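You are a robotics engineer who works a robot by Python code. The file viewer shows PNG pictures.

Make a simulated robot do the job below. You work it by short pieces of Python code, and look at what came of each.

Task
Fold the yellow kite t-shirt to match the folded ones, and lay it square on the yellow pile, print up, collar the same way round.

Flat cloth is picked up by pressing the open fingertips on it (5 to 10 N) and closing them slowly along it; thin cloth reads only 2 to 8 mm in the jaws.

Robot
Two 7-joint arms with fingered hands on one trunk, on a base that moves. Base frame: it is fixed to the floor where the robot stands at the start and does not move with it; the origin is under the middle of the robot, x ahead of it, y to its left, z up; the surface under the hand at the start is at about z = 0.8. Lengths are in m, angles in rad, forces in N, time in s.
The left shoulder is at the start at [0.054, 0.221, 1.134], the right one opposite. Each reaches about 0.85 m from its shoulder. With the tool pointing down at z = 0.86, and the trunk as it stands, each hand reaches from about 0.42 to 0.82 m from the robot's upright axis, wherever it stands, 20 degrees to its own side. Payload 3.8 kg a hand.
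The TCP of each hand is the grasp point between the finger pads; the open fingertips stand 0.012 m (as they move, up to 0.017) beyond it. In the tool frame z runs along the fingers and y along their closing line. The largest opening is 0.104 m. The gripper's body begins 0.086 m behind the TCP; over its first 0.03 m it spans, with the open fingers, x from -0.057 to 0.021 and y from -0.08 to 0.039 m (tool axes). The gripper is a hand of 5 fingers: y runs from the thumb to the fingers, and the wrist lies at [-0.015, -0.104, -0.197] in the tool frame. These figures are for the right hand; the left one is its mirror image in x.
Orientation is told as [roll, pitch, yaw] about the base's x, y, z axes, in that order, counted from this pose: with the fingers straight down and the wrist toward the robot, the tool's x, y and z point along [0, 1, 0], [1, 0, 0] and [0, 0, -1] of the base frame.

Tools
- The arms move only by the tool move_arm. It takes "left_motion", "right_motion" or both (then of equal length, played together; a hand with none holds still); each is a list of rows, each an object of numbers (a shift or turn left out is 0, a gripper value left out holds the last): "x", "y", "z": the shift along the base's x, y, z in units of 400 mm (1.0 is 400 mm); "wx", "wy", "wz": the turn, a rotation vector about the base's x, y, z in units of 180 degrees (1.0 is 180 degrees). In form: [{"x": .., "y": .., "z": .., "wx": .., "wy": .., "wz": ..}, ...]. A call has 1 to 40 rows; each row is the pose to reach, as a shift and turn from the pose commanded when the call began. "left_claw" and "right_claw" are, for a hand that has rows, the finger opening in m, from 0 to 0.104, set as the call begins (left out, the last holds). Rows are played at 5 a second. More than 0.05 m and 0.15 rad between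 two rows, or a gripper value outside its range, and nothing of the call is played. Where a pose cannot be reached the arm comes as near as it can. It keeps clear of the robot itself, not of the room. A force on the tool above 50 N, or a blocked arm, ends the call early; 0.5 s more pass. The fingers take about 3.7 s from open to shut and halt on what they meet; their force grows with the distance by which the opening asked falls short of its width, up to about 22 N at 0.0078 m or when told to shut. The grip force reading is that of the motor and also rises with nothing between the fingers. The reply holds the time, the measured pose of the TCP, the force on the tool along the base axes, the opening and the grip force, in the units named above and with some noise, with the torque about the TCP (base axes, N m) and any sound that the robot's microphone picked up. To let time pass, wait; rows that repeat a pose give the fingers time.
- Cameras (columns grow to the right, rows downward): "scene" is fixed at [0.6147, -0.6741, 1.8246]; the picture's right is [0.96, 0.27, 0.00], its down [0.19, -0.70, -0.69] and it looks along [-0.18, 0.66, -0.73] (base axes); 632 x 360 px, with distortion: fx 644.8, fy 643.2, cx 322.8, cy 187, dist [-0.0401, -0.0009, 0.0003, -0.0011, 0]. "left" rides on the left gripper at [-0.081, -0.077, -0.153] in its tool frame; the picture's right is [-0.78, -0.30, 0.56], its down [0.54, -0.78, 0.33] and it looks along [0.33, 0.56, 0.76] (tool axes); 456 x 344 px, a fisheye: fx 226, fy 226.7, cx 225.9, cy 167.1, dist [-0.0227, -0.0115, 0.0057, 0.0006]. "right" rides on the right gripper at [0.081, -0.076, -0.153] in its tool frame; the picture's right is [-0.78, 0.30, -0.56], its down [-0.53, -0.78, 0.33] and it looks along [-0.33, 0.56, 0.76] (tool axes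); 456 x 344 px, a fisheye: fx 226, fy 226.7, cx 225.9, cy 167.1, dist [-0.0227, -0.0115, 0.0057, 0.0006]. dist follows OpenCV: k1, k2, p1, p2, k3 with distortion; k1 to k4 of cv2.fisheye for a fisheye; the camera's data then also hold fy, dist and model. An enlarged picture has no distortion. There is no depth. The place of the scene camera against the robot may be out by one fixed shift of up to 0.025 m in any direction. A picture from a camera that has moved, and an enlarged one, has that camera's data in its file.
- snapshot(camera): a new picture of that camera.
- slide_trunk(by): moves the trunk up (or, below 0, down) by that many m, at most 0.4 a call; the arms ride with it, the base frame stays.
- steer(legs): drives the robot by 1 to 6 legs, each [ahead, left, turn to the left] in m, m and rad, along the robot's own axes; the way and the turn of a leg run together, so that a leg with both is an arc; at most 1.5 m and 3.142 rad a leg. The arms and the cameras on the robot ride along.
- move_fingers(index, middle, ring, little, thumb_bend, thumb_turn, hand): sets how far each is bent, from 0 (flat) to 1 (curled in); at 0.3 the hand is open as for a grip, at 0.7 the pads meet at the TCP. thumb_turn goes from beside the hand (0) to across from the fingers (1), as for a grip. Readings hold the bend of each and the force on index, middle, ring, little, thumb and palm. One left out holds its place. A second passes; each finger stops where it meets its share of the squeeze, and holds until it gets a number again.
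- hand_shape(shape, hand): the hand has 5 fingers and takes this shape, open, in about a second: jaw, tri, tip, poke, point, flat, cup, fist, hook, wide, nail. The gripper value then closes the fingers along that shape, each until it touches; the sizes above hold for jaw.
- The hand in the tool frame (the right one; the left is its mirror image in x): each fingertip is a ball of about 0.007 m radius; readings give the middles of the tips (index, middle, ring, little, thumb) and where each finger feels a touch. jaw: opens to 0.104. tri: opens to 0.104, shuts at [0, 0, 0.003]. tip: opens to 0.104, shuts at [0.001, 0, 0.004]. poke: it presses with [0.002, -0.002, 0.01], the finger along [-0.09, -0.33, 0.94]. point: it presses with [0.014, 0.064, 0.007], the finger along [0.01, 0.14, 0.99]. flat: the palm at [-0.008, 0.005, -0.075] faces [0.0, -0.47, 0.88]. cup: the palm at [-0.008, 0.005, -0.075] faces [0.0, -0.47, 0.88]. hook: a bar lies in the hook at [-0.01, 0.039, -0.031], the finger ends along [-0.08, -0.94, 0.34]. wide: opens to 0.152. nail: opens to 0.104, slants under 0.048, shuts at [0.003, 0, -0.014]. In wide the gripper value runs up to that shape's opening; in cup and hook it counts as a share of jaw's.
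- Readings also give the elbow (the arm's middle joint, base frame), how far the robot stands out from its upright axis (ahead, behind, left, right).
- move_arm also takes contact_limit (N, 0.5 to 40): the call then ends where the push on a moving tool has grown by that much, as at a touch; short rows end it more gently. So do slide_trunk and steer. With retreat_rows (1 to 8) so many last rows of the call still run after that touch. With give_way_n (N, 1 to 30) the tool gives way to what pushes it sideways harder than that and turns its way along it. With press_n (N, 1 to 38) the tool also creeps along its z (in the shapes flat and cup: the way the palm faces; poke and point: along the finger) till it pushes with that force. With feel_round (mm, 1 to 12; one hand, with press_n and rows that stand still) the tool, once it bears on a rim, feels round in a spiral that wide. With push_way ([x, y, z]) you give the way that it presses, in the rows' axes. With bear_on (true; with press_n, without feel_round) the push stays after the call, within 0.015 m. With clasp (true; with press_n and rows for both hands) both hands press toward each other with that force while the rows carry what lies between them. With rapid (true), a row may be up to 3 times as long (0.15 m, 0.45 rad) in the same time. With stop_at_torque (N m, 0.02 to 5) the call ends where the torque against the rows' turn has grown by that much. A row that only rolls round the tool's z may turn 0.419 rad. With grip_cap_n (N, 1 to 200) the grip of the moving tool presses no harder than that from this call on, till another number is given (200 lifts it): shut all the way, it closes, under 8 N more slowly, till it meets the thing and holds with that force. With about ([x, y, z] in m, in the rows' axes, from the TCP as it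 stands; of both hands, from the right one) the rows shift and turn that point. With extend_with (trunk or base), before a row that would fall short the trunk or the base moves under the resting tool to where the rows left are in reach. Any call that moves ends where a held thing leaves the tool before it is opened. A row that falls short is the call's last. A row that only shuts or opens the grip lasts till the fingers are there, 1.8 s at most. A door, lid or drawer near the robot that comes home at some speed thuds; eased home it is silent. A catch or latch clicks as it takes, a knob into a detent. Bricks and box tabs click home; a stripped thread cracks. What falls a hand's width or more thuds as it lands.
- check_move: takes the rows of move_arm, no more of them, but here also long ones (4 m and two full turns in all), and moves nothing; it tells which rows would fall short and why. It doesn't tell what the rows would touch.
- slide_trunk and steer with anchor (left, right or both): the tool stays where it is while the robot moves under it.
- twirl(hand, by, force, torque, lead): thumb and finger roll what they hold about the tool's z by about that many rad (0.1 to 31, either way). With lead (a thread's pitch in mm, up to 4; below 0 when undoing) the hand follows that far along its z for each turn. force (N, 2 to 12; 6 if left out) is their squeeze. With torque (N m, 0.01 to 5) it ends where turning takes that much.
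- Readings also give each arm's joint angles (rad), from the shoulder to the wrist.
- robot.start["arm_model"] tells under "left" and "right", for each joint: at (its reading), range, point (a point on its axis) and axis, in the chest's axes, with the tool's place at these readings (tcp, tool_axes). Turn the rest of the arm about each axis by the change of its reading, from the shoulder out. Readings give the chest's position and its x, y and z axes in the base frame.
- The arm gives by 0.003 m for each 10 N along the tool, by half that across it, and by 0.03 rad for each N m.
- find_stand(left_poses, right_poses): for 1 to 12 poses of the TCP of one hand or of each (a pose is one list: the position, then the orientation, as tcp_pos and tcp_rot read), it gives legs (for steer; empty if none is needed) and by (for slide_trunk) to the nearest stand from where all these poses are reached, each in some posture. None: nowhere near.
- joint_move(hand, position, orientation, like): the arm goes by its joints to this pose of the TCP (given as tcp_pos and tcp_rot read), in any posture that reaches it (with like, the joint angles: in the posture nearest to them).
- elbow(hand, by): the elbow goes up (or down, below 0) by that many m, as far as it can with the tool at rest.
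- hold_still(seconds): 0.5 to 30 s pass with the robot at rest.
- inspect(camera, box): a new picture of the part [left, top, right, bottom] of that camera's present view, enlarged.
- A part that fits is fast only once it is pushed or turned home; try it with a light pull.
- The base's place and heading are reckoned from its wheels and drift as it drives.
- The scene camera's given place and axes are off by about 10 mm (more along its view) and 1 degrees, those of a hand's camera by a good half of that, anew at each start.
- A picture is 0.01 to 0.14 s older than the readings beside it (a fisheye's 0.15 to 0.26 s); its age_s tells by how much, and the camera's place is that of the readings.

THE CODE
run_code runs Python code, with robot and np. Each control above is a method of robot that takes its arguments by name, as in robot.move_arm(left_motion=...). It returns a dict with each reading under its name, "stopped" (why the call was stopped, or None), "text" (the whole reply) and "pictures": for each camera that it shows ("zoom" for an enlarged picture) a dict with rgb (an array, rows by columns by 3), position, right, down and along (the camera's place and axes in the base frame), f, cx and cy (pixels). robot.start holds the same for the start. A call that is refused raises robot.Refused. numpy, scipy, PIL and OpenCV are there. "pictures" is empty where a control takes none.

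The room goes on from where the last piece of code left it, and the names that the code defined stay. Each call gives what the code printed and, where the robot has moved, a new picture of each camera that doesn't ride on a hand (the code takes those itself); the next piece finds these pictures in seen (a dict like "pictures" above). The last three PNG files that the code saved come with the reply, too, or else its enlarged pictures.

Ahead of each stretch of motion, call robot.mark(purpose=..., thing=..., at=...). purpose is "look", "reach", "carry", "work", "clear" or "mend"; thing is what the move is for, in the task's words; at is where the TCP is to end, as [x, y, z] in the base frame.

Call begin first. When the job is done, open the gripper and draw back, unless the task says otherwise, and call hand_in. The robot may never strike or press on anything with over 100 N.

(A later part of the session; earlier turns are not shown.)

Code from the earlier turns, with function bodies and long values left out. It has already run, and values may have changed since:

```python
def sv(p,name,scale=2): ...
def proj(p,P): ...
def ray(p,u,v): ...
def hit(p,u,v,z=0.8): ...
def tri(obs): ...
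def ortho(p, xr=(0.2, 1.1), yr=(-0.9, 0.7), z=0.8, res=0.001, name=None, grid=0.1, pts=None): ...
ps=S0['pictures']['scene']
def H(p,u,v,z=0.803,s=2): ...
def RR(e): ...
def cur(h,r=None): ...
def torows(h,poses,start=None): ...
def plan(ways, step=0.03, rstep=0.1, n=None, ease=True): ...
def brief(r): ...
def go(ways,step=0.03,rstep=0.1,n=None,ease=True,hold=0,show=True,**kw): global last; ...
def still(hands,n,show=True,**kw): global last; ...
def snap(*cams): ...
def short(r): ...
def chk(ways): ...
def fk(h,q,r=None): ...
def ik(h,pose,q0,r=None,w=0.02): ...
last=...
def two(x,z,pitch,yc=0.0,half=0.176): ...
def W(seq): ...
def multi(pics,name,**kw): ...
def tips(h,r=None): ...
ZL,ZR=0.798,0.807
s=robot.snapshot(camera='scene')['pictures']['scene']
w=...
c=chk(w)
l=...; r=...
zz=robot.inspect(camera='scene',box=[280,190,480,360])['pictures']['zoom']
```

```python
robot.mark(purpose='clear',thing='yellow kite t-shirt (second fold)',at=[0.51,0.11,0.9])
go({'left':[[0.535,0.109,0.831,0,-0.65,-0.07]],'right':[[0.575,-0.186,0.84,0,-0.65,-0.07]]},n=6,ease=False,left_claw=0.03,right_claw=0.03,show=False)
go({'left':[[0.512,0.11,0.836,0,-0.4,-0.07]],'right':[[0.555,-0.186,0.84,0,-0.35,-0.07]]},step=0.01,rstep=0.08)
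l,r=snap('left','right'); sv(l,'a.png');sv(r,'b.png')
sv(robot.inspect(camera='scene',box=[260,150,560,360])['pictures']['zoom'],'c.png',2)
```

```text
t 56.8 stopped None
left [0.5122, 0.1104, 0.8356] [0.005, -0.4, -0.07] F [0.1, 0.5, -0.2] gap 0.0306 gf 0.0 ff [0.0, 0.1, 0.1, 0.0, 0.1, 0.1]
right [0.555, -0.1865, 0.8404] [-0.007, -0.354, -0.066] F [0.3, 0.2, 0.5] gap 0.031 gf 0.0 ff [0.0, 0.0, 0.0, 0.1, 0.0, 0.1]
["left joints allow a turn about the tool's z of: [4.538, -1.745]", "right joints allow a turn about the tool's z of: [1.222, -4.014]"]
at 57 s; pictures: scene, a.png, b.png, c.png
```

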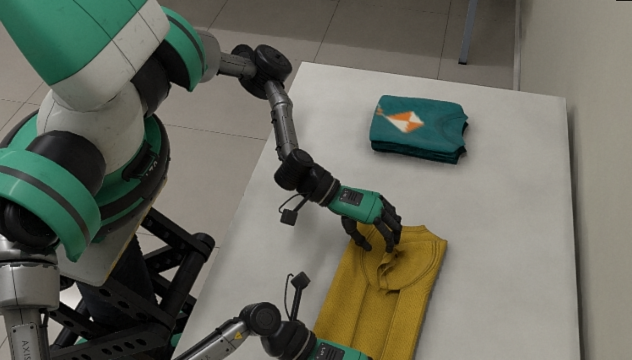

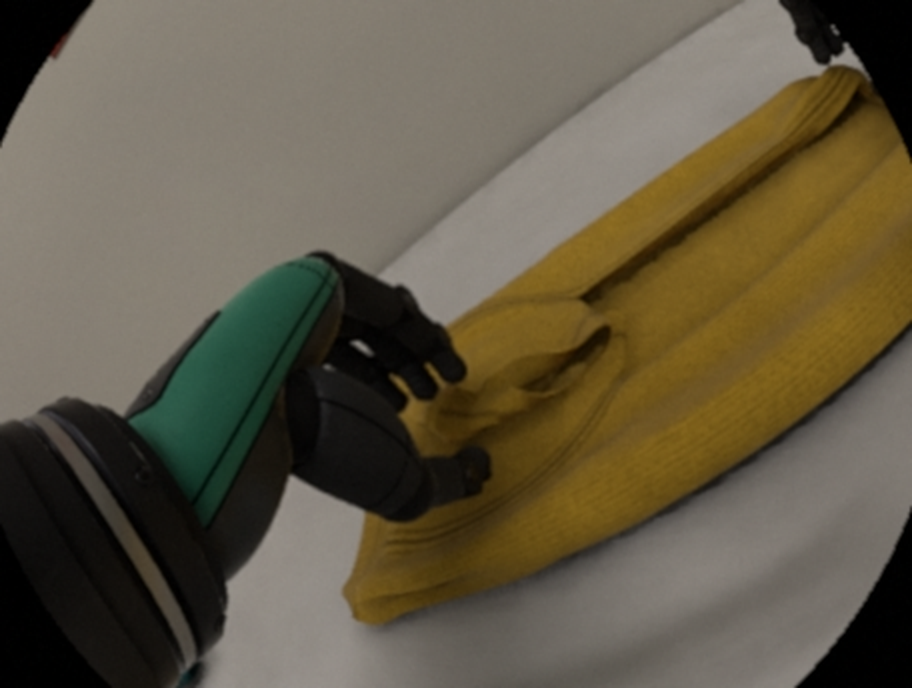

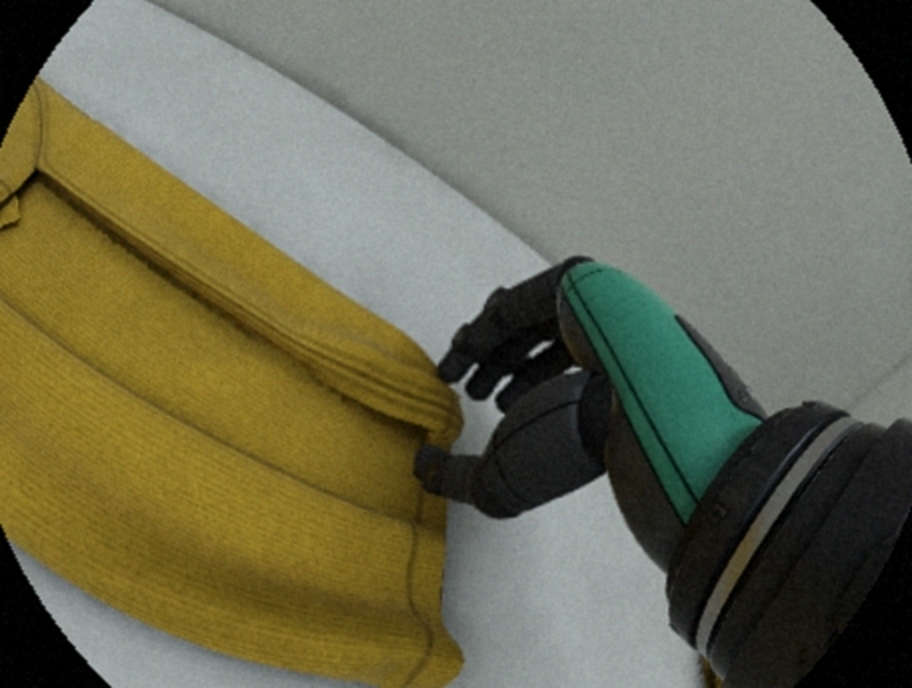

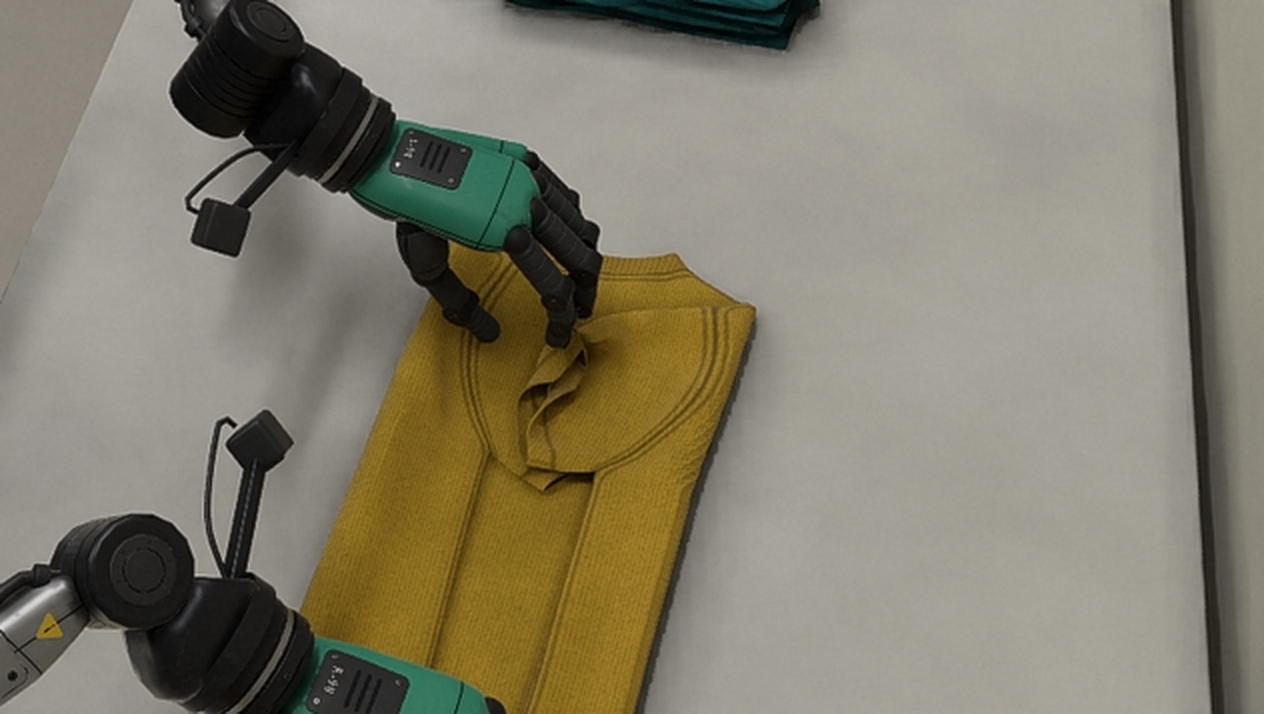

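```python
zz=robot.inspect(camera='scene',box=[345,225,445,300])['pictures']['zoom']; sv(zz,'a.png',2)
zl=robot.inspect(camera='left',box=[190,130,330,260])['pictures']['zoom'];sv(zl,'b.png',2)
zr=robot.inspect(camera='right',box=[130,130,270,260])['pictures']['zoom'];sv(zr,'c.png',2)
print(tips('left').round(3),tips('right').round(3))
```

```text
[[0.533 0.102 0.841]
 [0.535 0.12  0.841]
 [0.535 0.136 0.844]
 [0.534 0.151 0.857]
 [0.492 0.111 0.824]] [[ 0.577 -0.182  0.845]
 [ 0.576 -0.2    0.846]
 [ 0.575 -0.216  0.849]
 [ 0.572 -0.23   0.861]
 [ 0.534 -0.185  0.829]]
at 57 s; pictures: a.png, b.png, c.png
```

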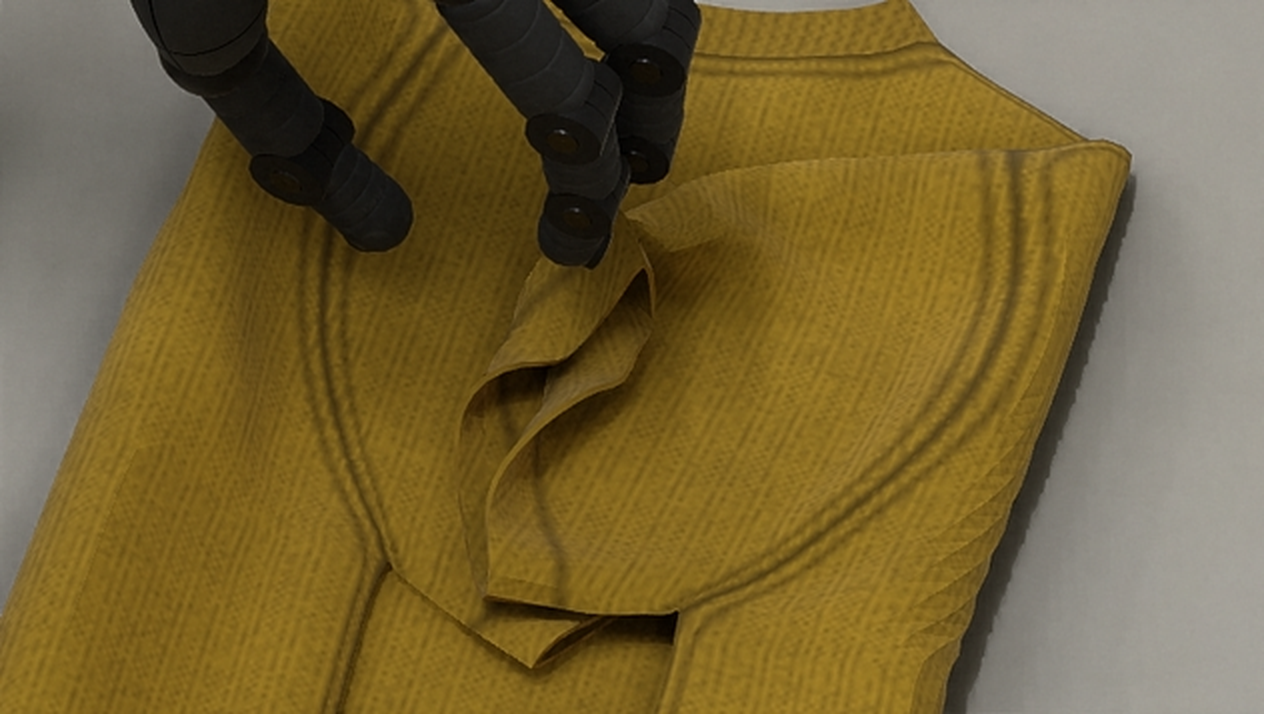

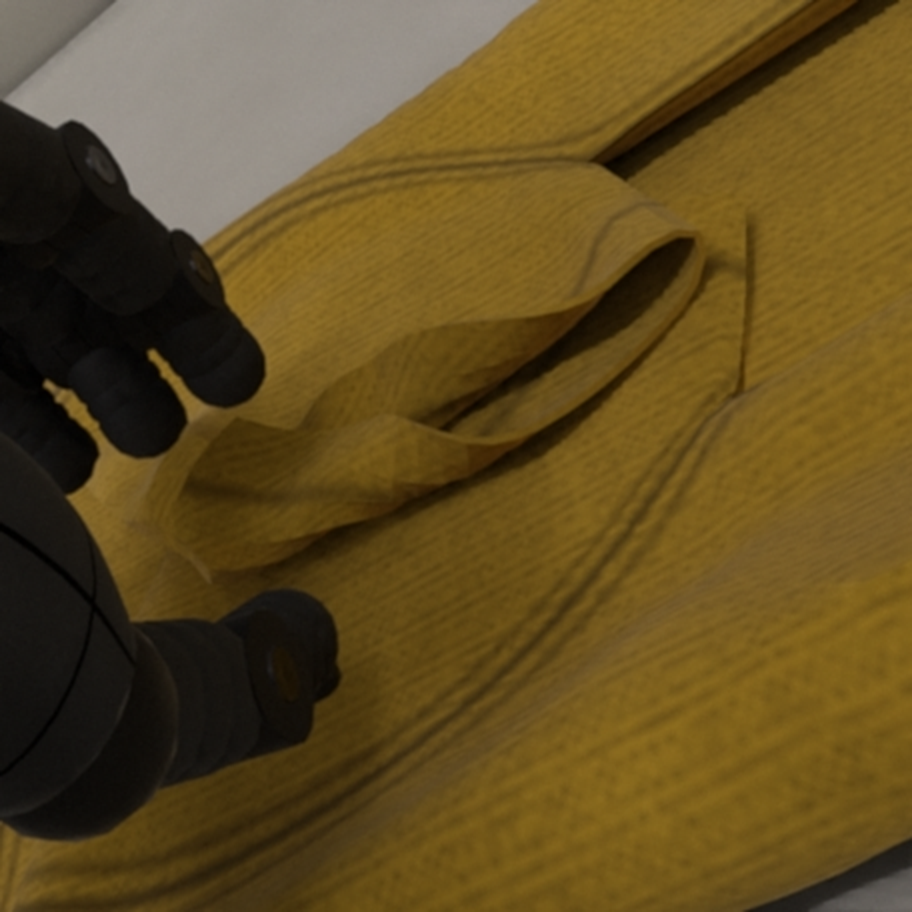

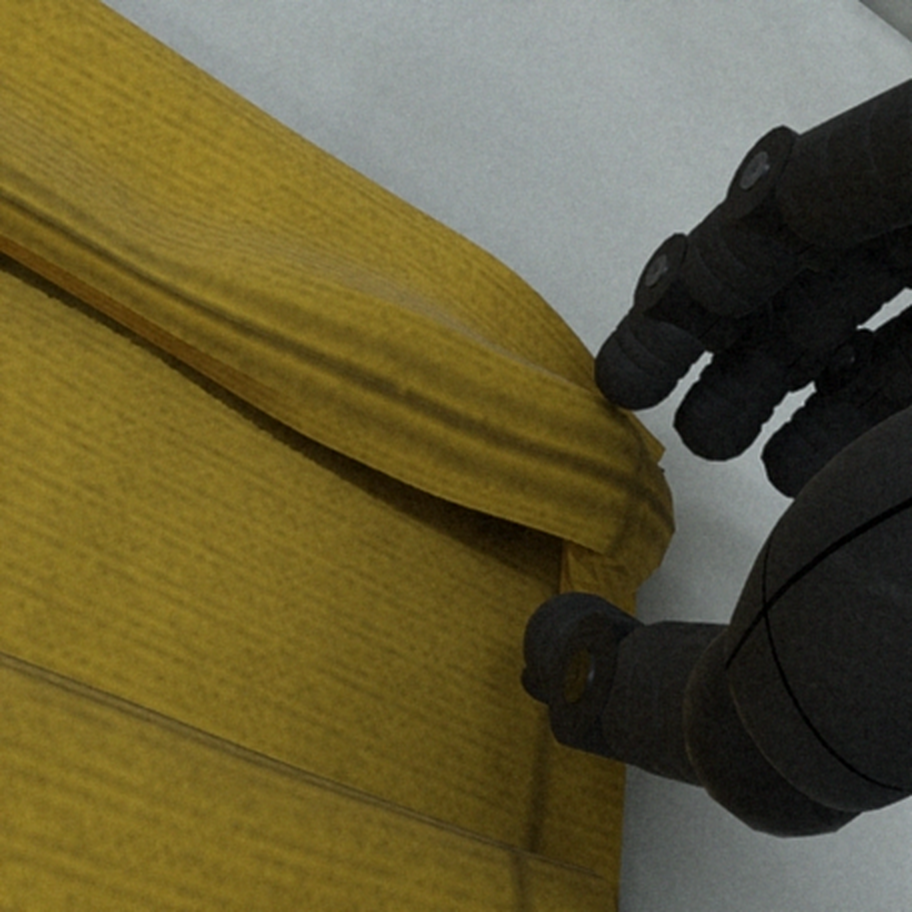

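```python
go({'left':[[0.508,0.112,0.875,0,-0.3,-0.1],[0.49,0.16,0.94,0,-0.1,-0.35]],'right':[[0.553,-0.184,0.88,0,-0.25,-0.03],[0.56,-0.15,0.95,0,-0.05,0.2]]},step=0.025)
l,r=snap('left','right')
ortho(l,xr=(0.38,0.7),yr=(-0.28,0.28),z=ZL+0.005,res=0.0005,name='a.png',grid=0.05)
ortho(r,xr=(0.38,0.7),yr=(-0.28,0.28),z=ZR+0.005,res=0.0005,name='b.png',grid=0.05)
zz=robot.inspect(camera='scene',box=[280,190,480,360])['pictures']['zoom']
ortho(zz,xr=(0.38,0.7),yr=(-0.28,0.28),z=0.806,res=0.0005,name='c.png',grid=0.05)
YS=np.pi/2-0.065
w={'left':[[0.485,0.19,0.86,0,0,YS-np.pi],[0.485,0.19,0.81,0,0,YS-np.pi],[0.475,0.0,1.0,0,0.3,YS-np.pi],[0.46,-0.18,0.85,0,0.7,YS-np.pi],[0.46,-0.23,0.88,0,0.5,YS-np.pi]],
'right':[[0.62,0.175,0.87,0,0,YS],[0.62,0.175,0.817,0,0,YS],[0.61,-0.01,1.01,0,-0.3,YS],[0.597,-0.18,0.86,0,-0.7,YS],[0.597,-0.23,0.89,0,-0.5,YS]]}
print(robot.check_move(**{h+'_motion':torows(h,v) for h,v in w.items()})['text'])
print(robot.find_stand(left_poses=w['left'],right_poses=w['right'])['text'])
```

```text
t 58.7 stopped None
left [0.4898, 0.1598, 0.9404] [-0.002, -0.099, -0.347] F [-0.2, 0.0, -0.1] gap 0.0306 gf 0.1 ff [0.0, 0.0, 0.0, 0.1, 0.0, 0.0]
right [0.5596, -0.1494, 0.9505] [0.005, -0.046, 0.197] F [0.0, 0.4, -0.2] gap 0.031 gf 0.1 ff [0.0, 0.0, 0.0, 0.1, 0.0, 0.0]
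["left joints allow a turn about the tool's z of: [3.665, -2.269]", "right joints allow a turn about the tool's z of: [2.618, -3.316]"]
left hand would fall short: row 4, 5 (row 4: joint 2 at its end (1 is at the shoulder); short by 0.018 m and 0.035 rad; no clear posture reaches the last pose from here; it does with the base 0.1 m ahead and 0.0 to the left and the trunk moved by -0.15; with extend_with the robot looks for a place from which the rows are in reach)
right hand would fall short: row 1, 2, 3 (row 1: the arm is stretched; short by 0.024 m and 0.087 rad; another posture of the arm reaches the last pose; with extend_with the robot looks for a place from which the rows are in reach)
left fingertips at the last pose, as now bent (base frame): [[0.453, -0.247, 0.866], [0.47, -0.249, 0.866], [0.486, -0.252, 0.869], [0.501, -0.26, 0.879], [0.462, -0.208, 0.889]]
right fingertips at the last pose, as now bent (base frame): [[0.593, -0.209, 0.897], [0.61, -0.21, 0.897], [0.627, -0.212, 0.901], [0.64, -0.217, 0.913], [0.596, -0.25, 0.876]]
legs: [[0.075, -0.075, 0.0]]
by: -0.1
at 59 s; pictures: scene, a.png, b.png, c.png
```

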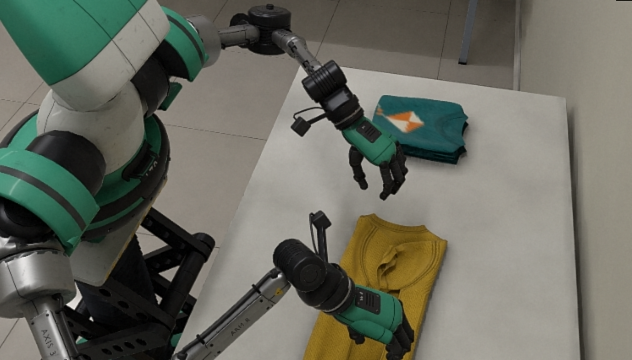

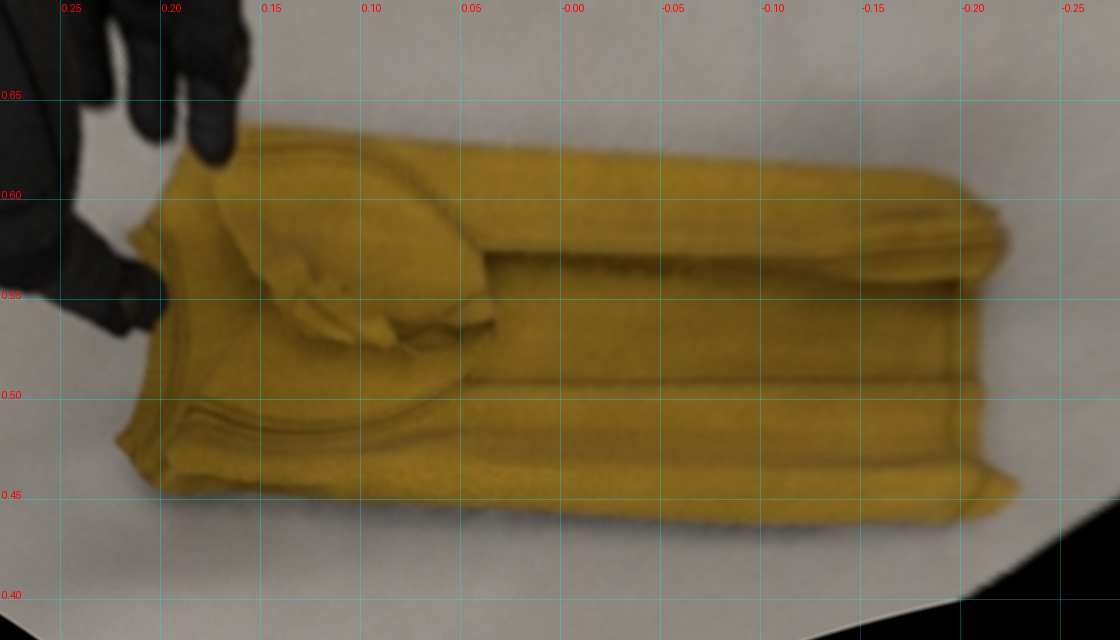

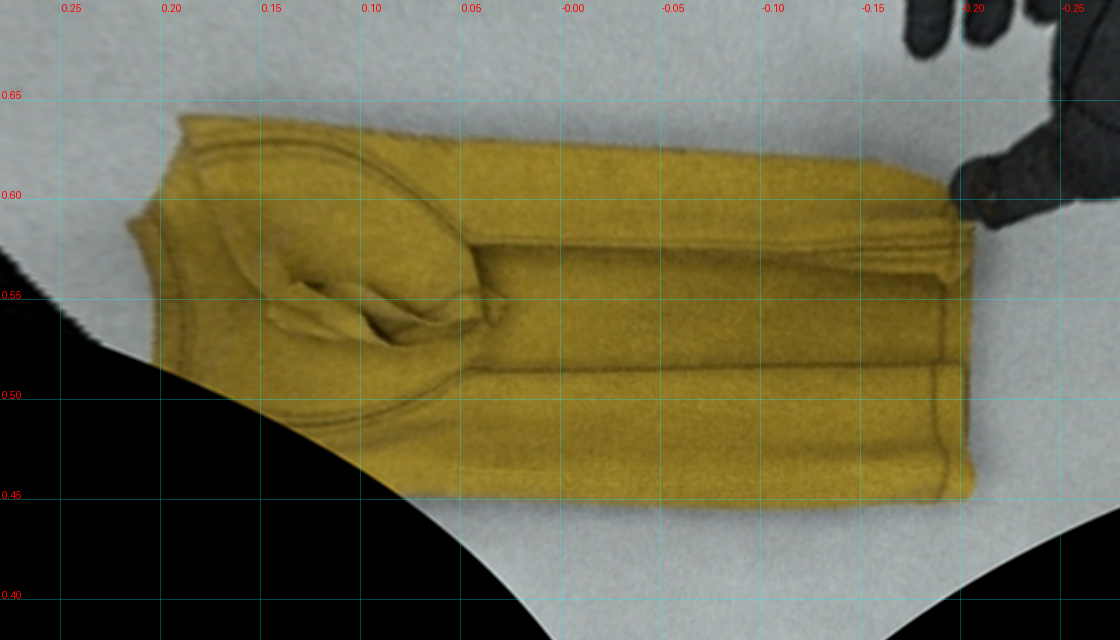

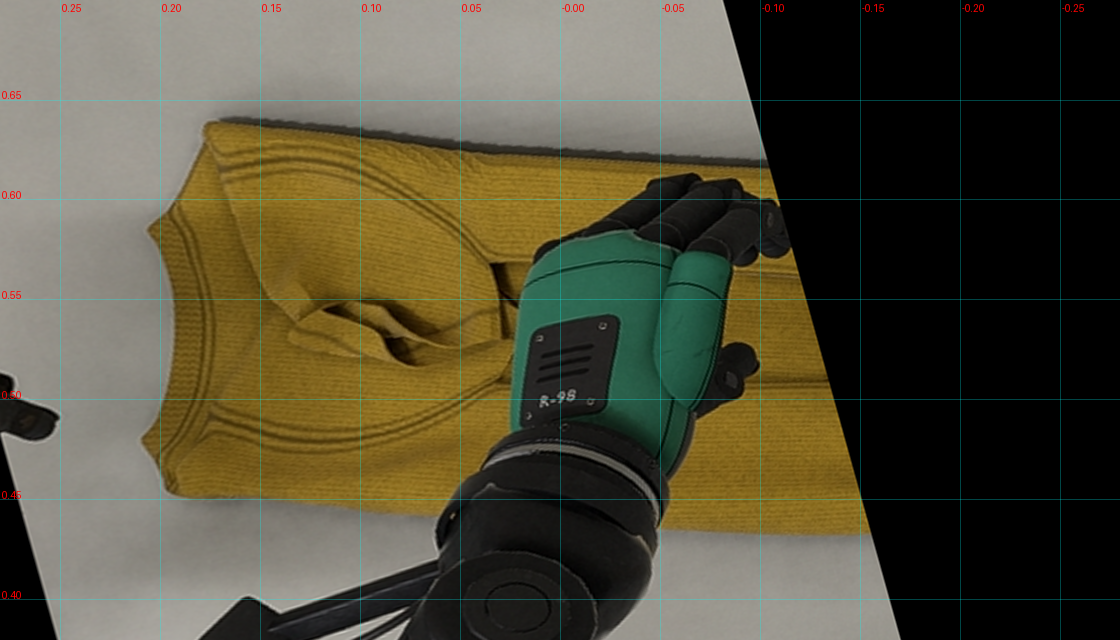

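```python
def full(w): 
    t=robot.check_move(**{h+'_motion':torows(h,v) for h,v in w.items()})['text']; print('\n'.join(x for x in t.split('\n') if 'fingertips' not in x))
for yr_,pr_,tl,yl in [(1.15,-0.1,0.55,-1.5),(1.15,-0.1,0.6,-1.3),(1.25,-0.15,0.7,-1.3),(1.15,-0.1,0.45,-1.5)]:
    w={'left':[[0.478,0.2,0.86,0,0,-1.5],[0.478,0.2,0.81,0,0,-1.5],[0.475,0.1,0.93,0,0.1,-1.5],[0.47,0.0,1.0,0,0.3,-1.5],[0.46,-0.1,0.94,0,0.5,yl],[0.455,-0.18,0.85,0,tl,yl],[0.455,-0.21,0.88,0,tl-0.2,yl]],
    'right':[[0.617,0.18,0.87,0,pr_,yr_],[0.617,0.18,0.817,0,pr_,yr_],[0.612,0.09,0.93,0,-0.2,yr_+.1],[0.607,0.0,0.99,0,-0.3,1.4],[0.6,-0.1,0.93,0,-0.5,1.55],[0.597,-0.17,0.86,0,-0.7,1.6],[0.597,-0.21,0.89,0,-0.5,1.6]]}
    print(yr_,pr_,tl,yl); full(w)
```

```text
1.15 -0.1 0.55 -1.5
every row is in reach
1.15 -0.1 0.6 -1.3
every row is in reach
1.25 -0.15 0.7 -1.3
left hand would fall short: row 6, 7 (row 6: joint 2 at its end (1 is at the shoulder); short by 0.018 m and 0.035 rad; the last pose is in reach with the trunk moved by -0.2 m; with extend_with the robot looks for a place from which the rows are in reach)
1.15 -0.1 0.45 -1.5
every row is in reach
at 59 s; pictures: scene
```

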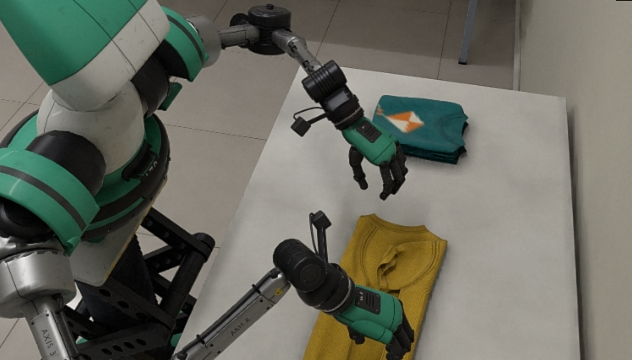

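```python
yr_=1.12
w={'left':[[0.47,0.198,0.86,0,0,-1.5],[0.47,0.198,0.805,0,0,-1.5],[0.468,0.1,0.93,0,0.1,-1.5],[0.465,0.0,1.0,0,0.3,-1.5],[0.458,-0.1,0.94,0,0.5,-1.5],[0.452,-0.18,0.85,0,0.55,-1.5],[0.452,-0.21,0.88,0,0.35,-1.5]],
    'right':[[0.622,0.182,0.87,0,0,yr_],[0.622,0.182,0.812,0,0,yr_],[0.617,0.09,0.93,0,-0.2,yr_+.1],[0.612,0.0,0.99,0,-0.3,1.4],[0.605,-0.1,0.93,0,-0.5,1.55],[0.6,-0.17,0.86,0,-0.7,1.6],[0.6,-0.21,0.89,0,-0.5,1.6]]}
full(w)
print(robot.find_stand(left_poses=w['left'],right_poses=w['right'])['text'])
```

```text
right hand would fall short: row 2 (row 2: joint 2 at its end (1 is at the shoulder); short by 0.01 m and 0.0 rad; another posture of the arm reaches the last pose; with extend_with the robot looks for a place from which the rows are in reach)
legs: [[0.075, -0.075, 0.0], [0.0, 0.0, 0.262]]
by: -0.1
at 59 s; pictures: scene
```

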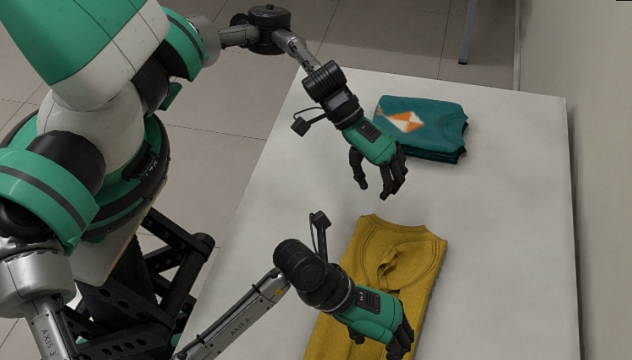

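```python
for yr_,ro,pi_ in [(1.12,-0.1,0),(1.12,-0.15,-0.03),(1.3,-0.15,-0.03),(1.0,-0.1,-0.03),(1.12,0,-0.05),(0.9,0,-0.03),(1.12,-0.2,-0.04)]:
    w={'left':[[0.47,0.198,0.86,0,0,-1.5],[0.47,0.198,0.805,0,0,-1.5],[0.47,0.198,0.8,0,0,-1.5]],
    'right':[[0.622,0.182,0.87,ro,pi_,yr_],[0.622,0.182,0.812,ro,pi_,yr_],[0.622,0.182,0.80,ro,pi_,yr_]]}
    print(yr_,ro,pi_);full(w)
```

```text
1.12 -0.1 0
every row is in reach
1.12 -0.15 -0.03
every row is in reach
1.3 -0.15 -0.03
every row is in reach
1.0 -0.1 -0.03
every row is in reach
1.12 0 -0.05
every row is in reach
0.9 0 -0.03
every row is in reach
1.12 -0.2 -0.04
every row is in reach
at 59 s; pictures: scene
```

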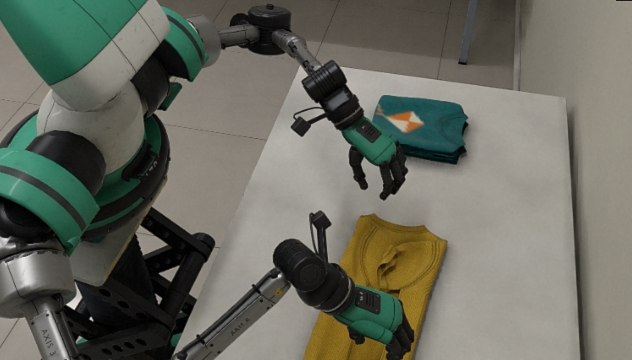

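```python
OL=[0,0,-1.52]; OR=[-0.13,-0.02,1.3]
w={'left':[[0.475,0.195,0.92,0,0,-1.1],[0.47,0.198,0.875,0,0,-1.5],[0.47,0.198,0.845,*OL]],'right':[[0.595,0.03,0.94,-0.05,-0.03,0.85],[0.619,0.165,0.885,-0.12,-0.02,1.27],[0.621,0.182,0.855,*OR]]}
c=chk({h:v+[[*v[-1][:2],v[-1][2]-0.05,*v[-1][3:]]] for h,v in w.items()})
if 'every row' in c['text']:
    robot.mark(purpose='reach',thing='yellow kite t-shirt (shoulder corners)',at=[0.621,0.182,0.816])
    go(w,step=0.03,rstep=0.1)
    l,r=snap('left','right')
    P=np.r_[tips('left'),tips('right')]
    ortho(l,xr=(0.42,0.68),yr=(0.08,0.28),z=ZL+0.002,res=0.0003,name='a.png',grid=0.05,pts=P)
    ortho(r,xr=(0.42,0.68),yr=(0.08,0.28),z=ZR+0.002,res=0.0003,name='b.png',grid=0.05,pts=P)
    sv(robot.inspect(camera='scene',box=[300,110,520,290])['pictures']['zoom'],'c.png',2)
```

```text
every row is in reach
t 62.3 stopped None
left [0.4703, 0.1989, 0.8447] [0.0, -0.002, -1.52] F [-0.2, 0.0, 0.1] gap 0.0306 gf 0.0 ff [0.0, 0.1, 0.1, 0.1, 0.1, 0.0]
right [0.6218, 0.1813, 0.8545] [-0.129, -0.017, 1.302] F [-0.2, 0.0, 0.4] gap 0.031 gf 0.1 ff [0.1, 0.0, 0.1, 0.1, 0.0, 0.1]
["left joints allow a turn about the tool's z of: [1.745, -3.491]", "right joints allow a turn about the tool's z of: [1.396, 0.0]"]
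at 62 s; pictures: scene, a.png, b.png, c.png
```

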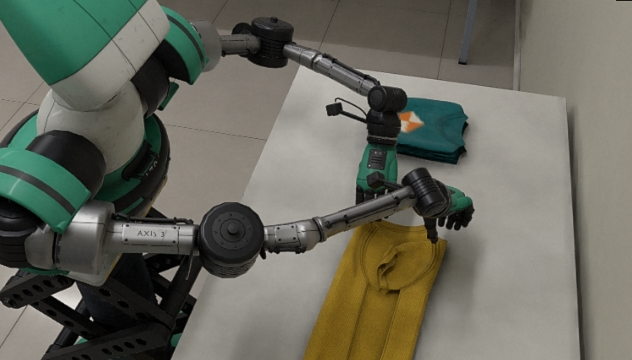

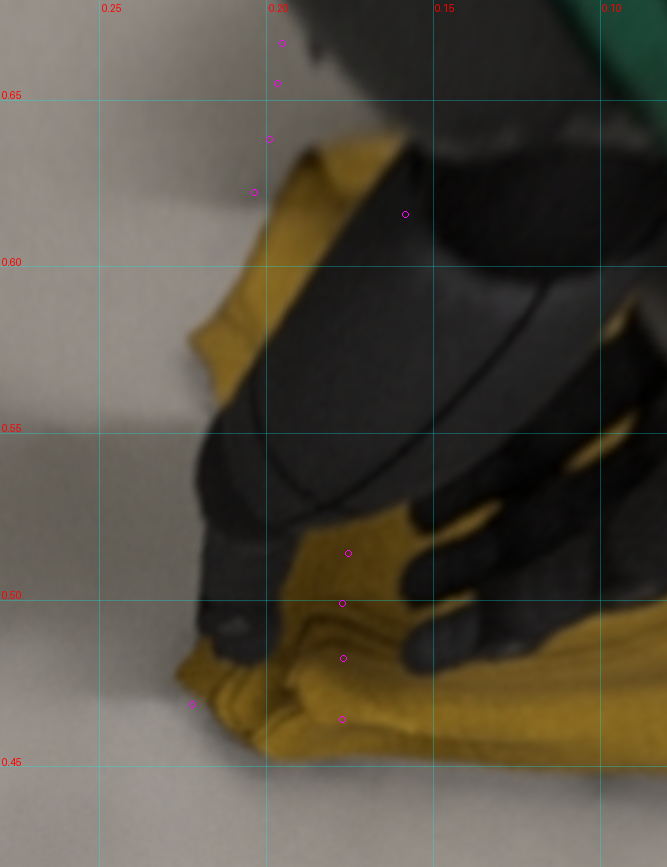

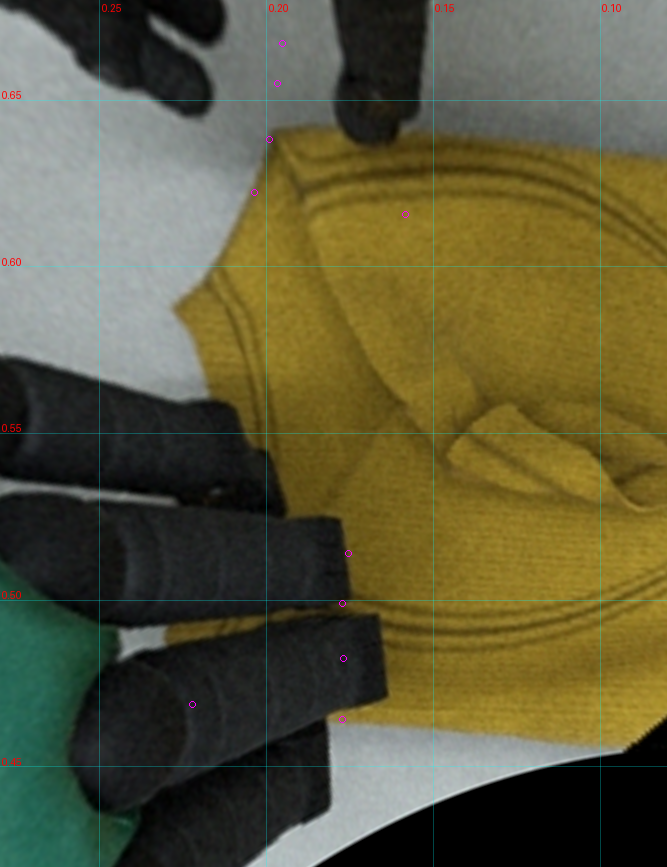

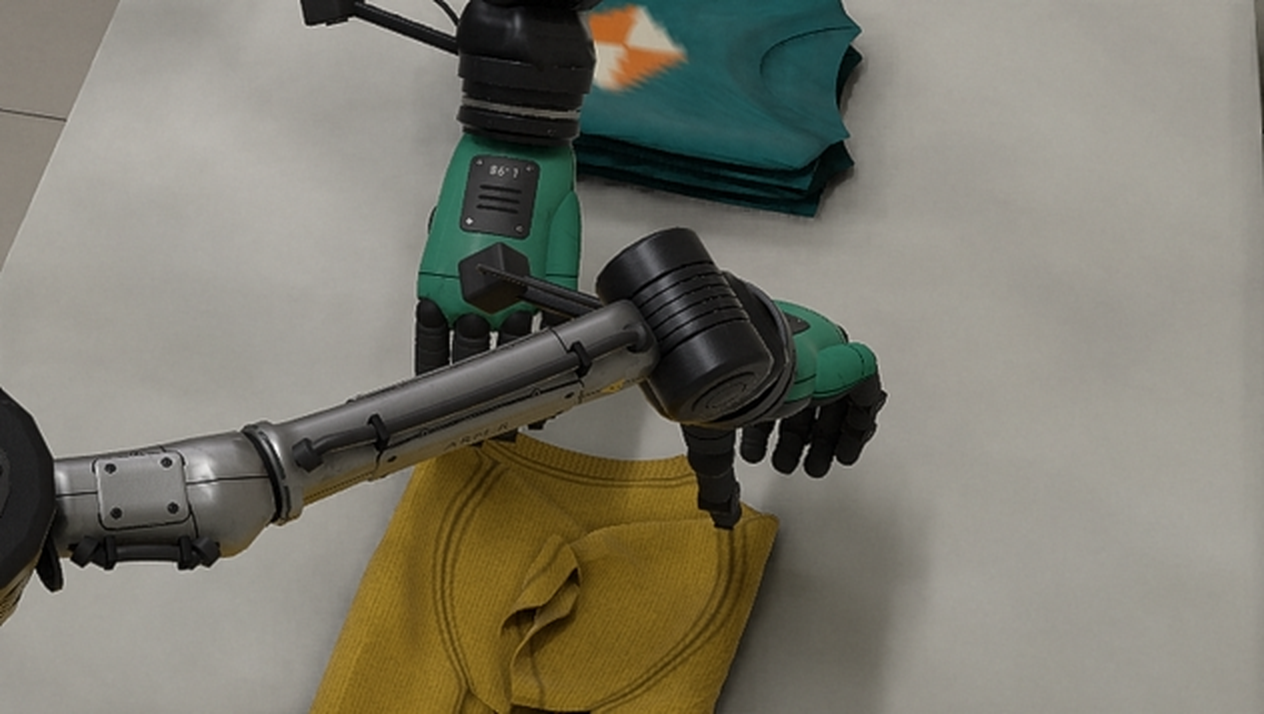

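```python
w={'left':[[0.47,0.198,0.812,*OL]],'right':[[0.621,0.187,0.822,*OR]]}
c=chk({h:v+[[*v[-1][:2],v[-1][2]-0.016,*v[-1][3:]]] for h,v in w.items()})
if 'every row' in c['text']:
    go(w,step=0.012,show=False)
    still(['left','right'],6,press_n=7)
    print(last['left_torque'],last['right_torque'])
    sv(robot.inspect(camera='left',box=[170,140,330,270])['pictures']['zoom'],'a.png',2)
    sv(robot.inspect(camera='right',box=[130,140,290,270])['pictures']['zoom'],'b.png',2)
```

```text
every row is in reach
t 65.5 stopped None
left [0.4696, 0.1966, 0.8105] [0.003, -0.005, -1.52] F [-0.6, -0.1, 6.5] gap 0.0294 gf 0.0 ff [0.0, 0.1, 0.1, 0.0, 0.1, 0.0]
right [0.6208, 0.1867, 0.8178] [-0.138, -0.021, 1.3] F [-1.6, -0.4, 6.4] gap 0.0313 gf 0.1 ff [0.1, 0.0, 0.1, 0.0, 0.1, 0.0]
["left joints allow a turn about the tool's z of: [1.745, -2.443]", "right joints allow a turn about the tool's z of: [0.0, 0.0]"]
[-0.13, -0.05, 0.03] [-0.17, 0.02, -0.06]
at 65 s; pictures: scene, a.png, b.png
```

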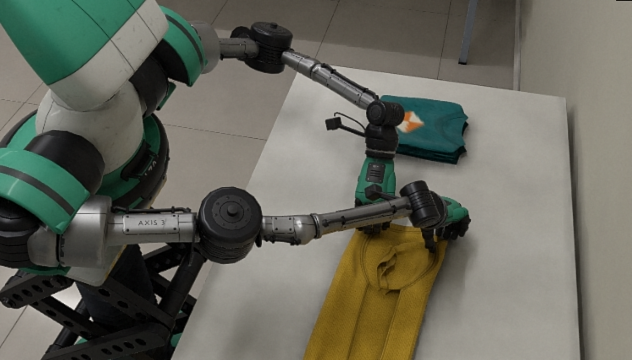

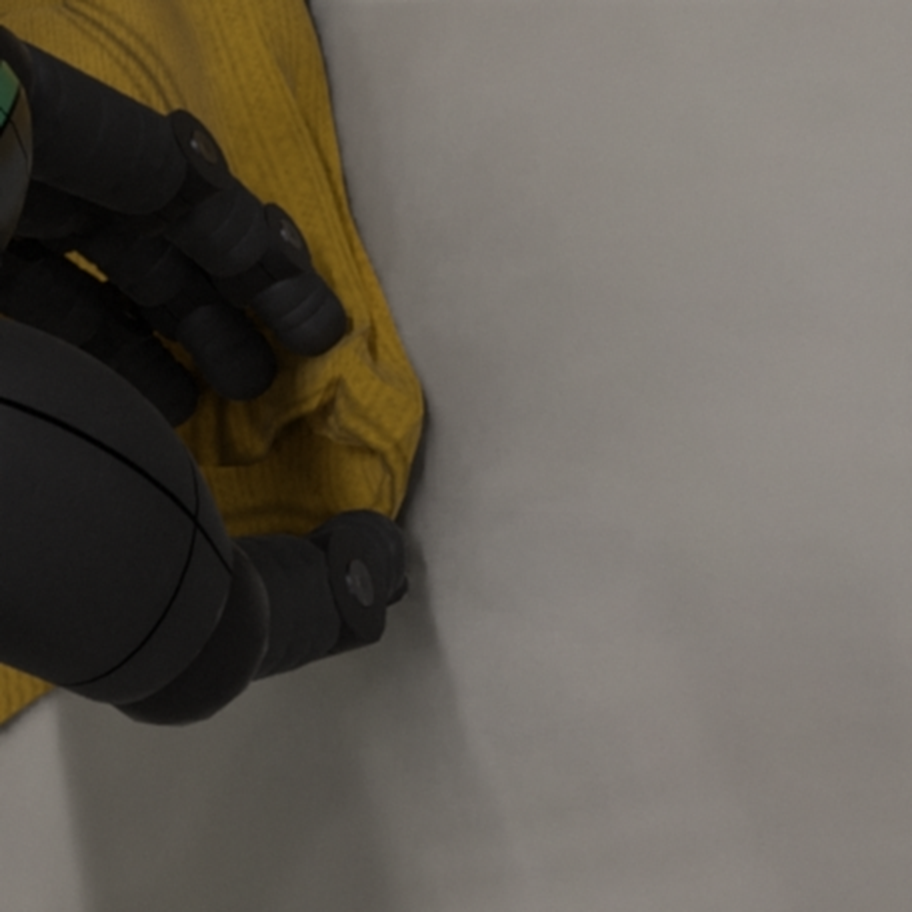

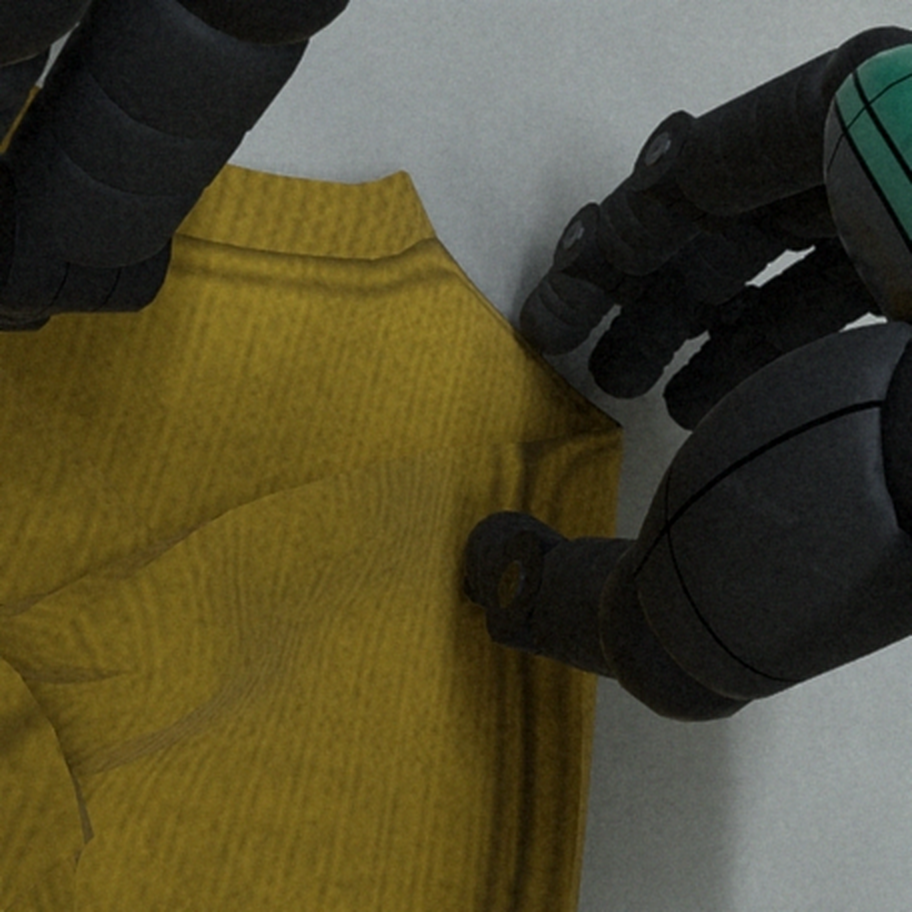

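```python
robot.mark(purpose='work',thing='yellow kite t-shirt (pinch the shoulder corners)',at=[0.621,0.187,0.817])
still(['left','right'],8,press_n=7,left_claw=0.0,right_claw=0.0)
sv(robot.inspect(camera='left',box=[170,140,330,270])['pictures']['zoom'],'a.png',2)
sv(robot.inspect(camera='right',box=[130,140,290,270])['pictures']['zoom'],'b.png',2)
l,r=snap('left','right')
ortho(l,xr=(0.38,0.7),yr=(-0.28,0.28),z=ZL+0.005,res=0.0005,name='c.png',grid=0.05)
```

```text
t 68.8 stopped None
left [0.4699, 0.1965, 0.8109] [0.005, -0.002, -1.52] F [0.8, -0.3, 6.7] gap 0.0 gf 22.3 ff [0.1, 0.0, 0.1, 0.0, 0.0, 0.1]
right [0.6211, 0.1874, 0.8178] [-0.14, -0.023, 1.3] F [-0.9, -1.5, 6.9] gap 0.0 gf 22.3 ff [0.1, 0.1, 0.0, 0.0, 0.0, 0.0]
["left joints allow a turn about the tool's z of: [1.745, -2.443]", "right joints allow a turn about the tool's z of: [0.0, 0.0]"]
at 69 s; pictures: scene, a.png, b.png, c.png
```

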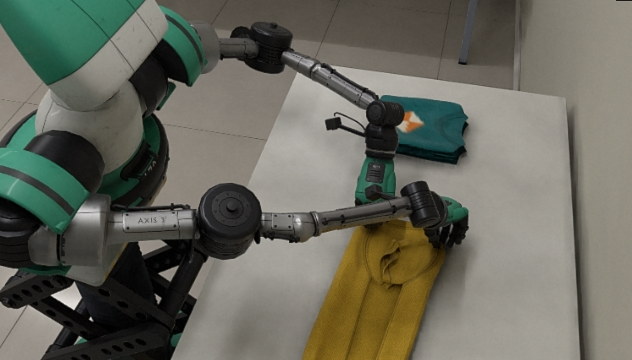

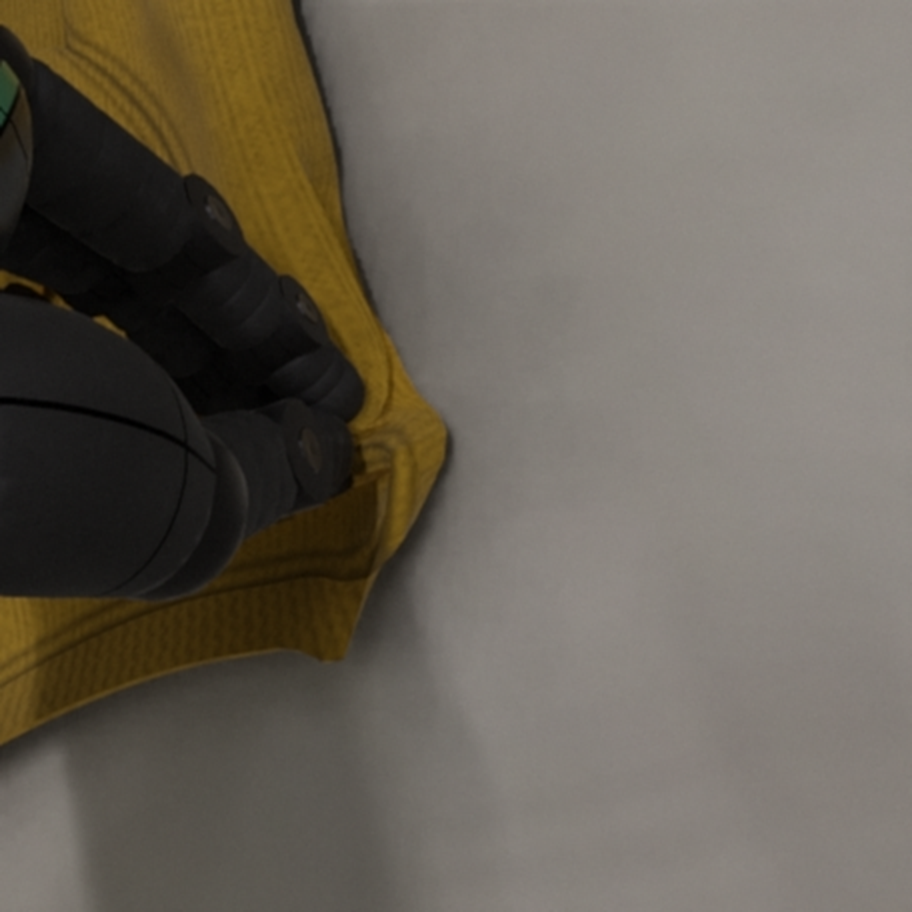

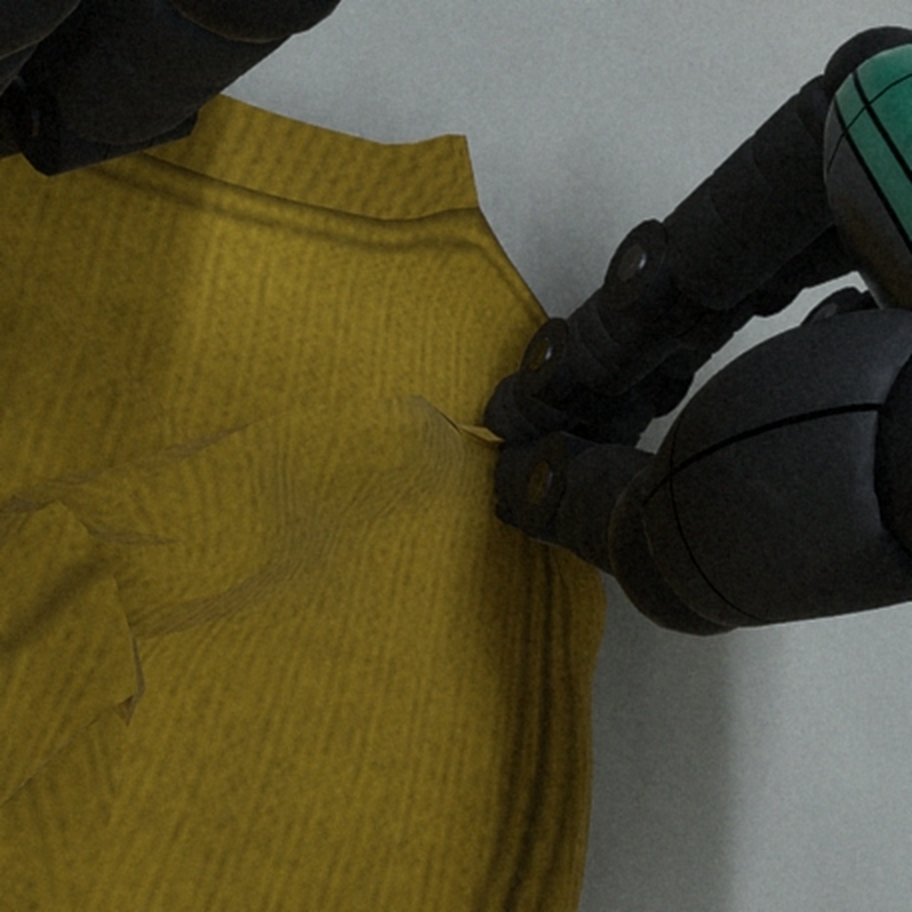

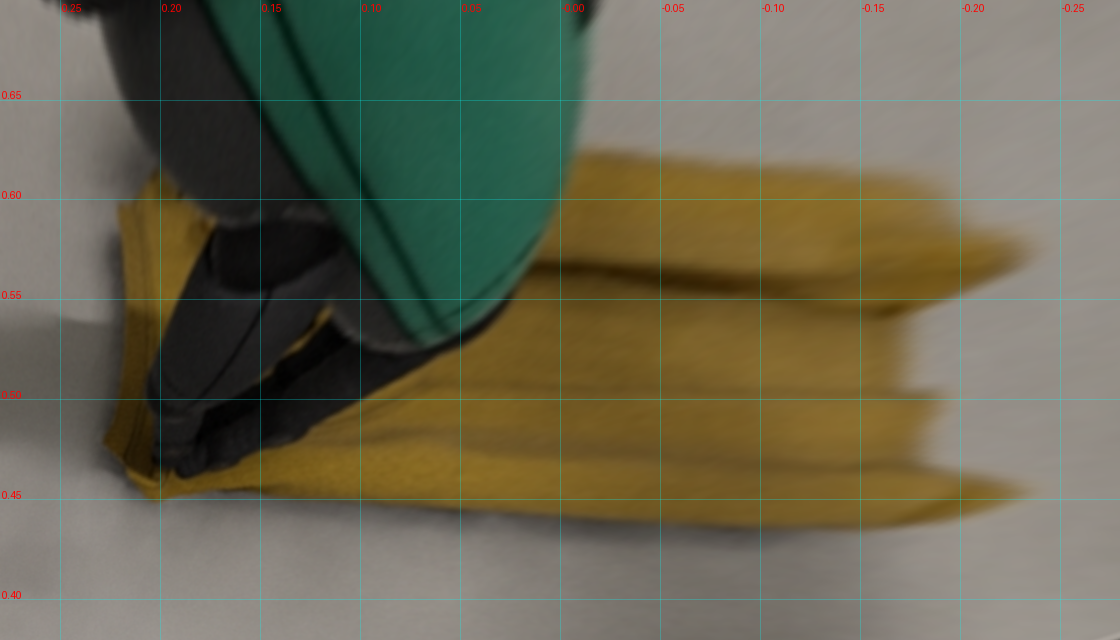

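```python
robot.mark(purpose='work',thing='yellow kite t-shirt (fold the collar half onto the hem half)',at=[0.6,-0.16,0.86])
w={'left':[[0.469,0.18,0.85,0,0,-1.52],[0.466,0.14,0.91,0,0.03,-1.52],[0.461,0.06,0.975,0,0.15,-1.52]],
   'right':[[0.62,0.171,0.857,-0.12,-0.02,1.31],[0.617,0.131,0.917,-0.09,-0.05,1.35],[0.612,0.052,0.982,-0.04,-0.17,1.42]]}
c=chk(w)
if 'every row' in c['text']:
    go(w,step=0.014)
    l,r=snap('left','right'); sv(l,'a.png');sv(r,'b.png')
    sv(robot.inspect(camera='scene',box=[260,150,560,360])['pictures']['zoom'],'c.png',2)
```

```text
every row is in reach
t 73.1 stopped None
left [0.4611, 0.0606, 0.9707] [-0.007, 0.152, -1.522] F [-0.5, -0.2, 0.2] gap 0.0 gf 21.2 ff [0.0, 0.0, 0.1, 0.1, 0.0, 0.0]
right [0.6127, 0.0512, 0.9778] [-0.033, -0.168, 1.417] F [-0.1, 0.4, -0.2] gap 0.0 gf 22.2 ff [0.0, 0.0, 0.0, 0.2, 0.0, 0.0]
["left joints allow a turn about the tool's z of: [1.92, -3.665]", "right joints allow a turn about the tool's z of: [1.745, -0.524]"]
at 74 s; pictures: scene, a.png, b.png, c.png
```

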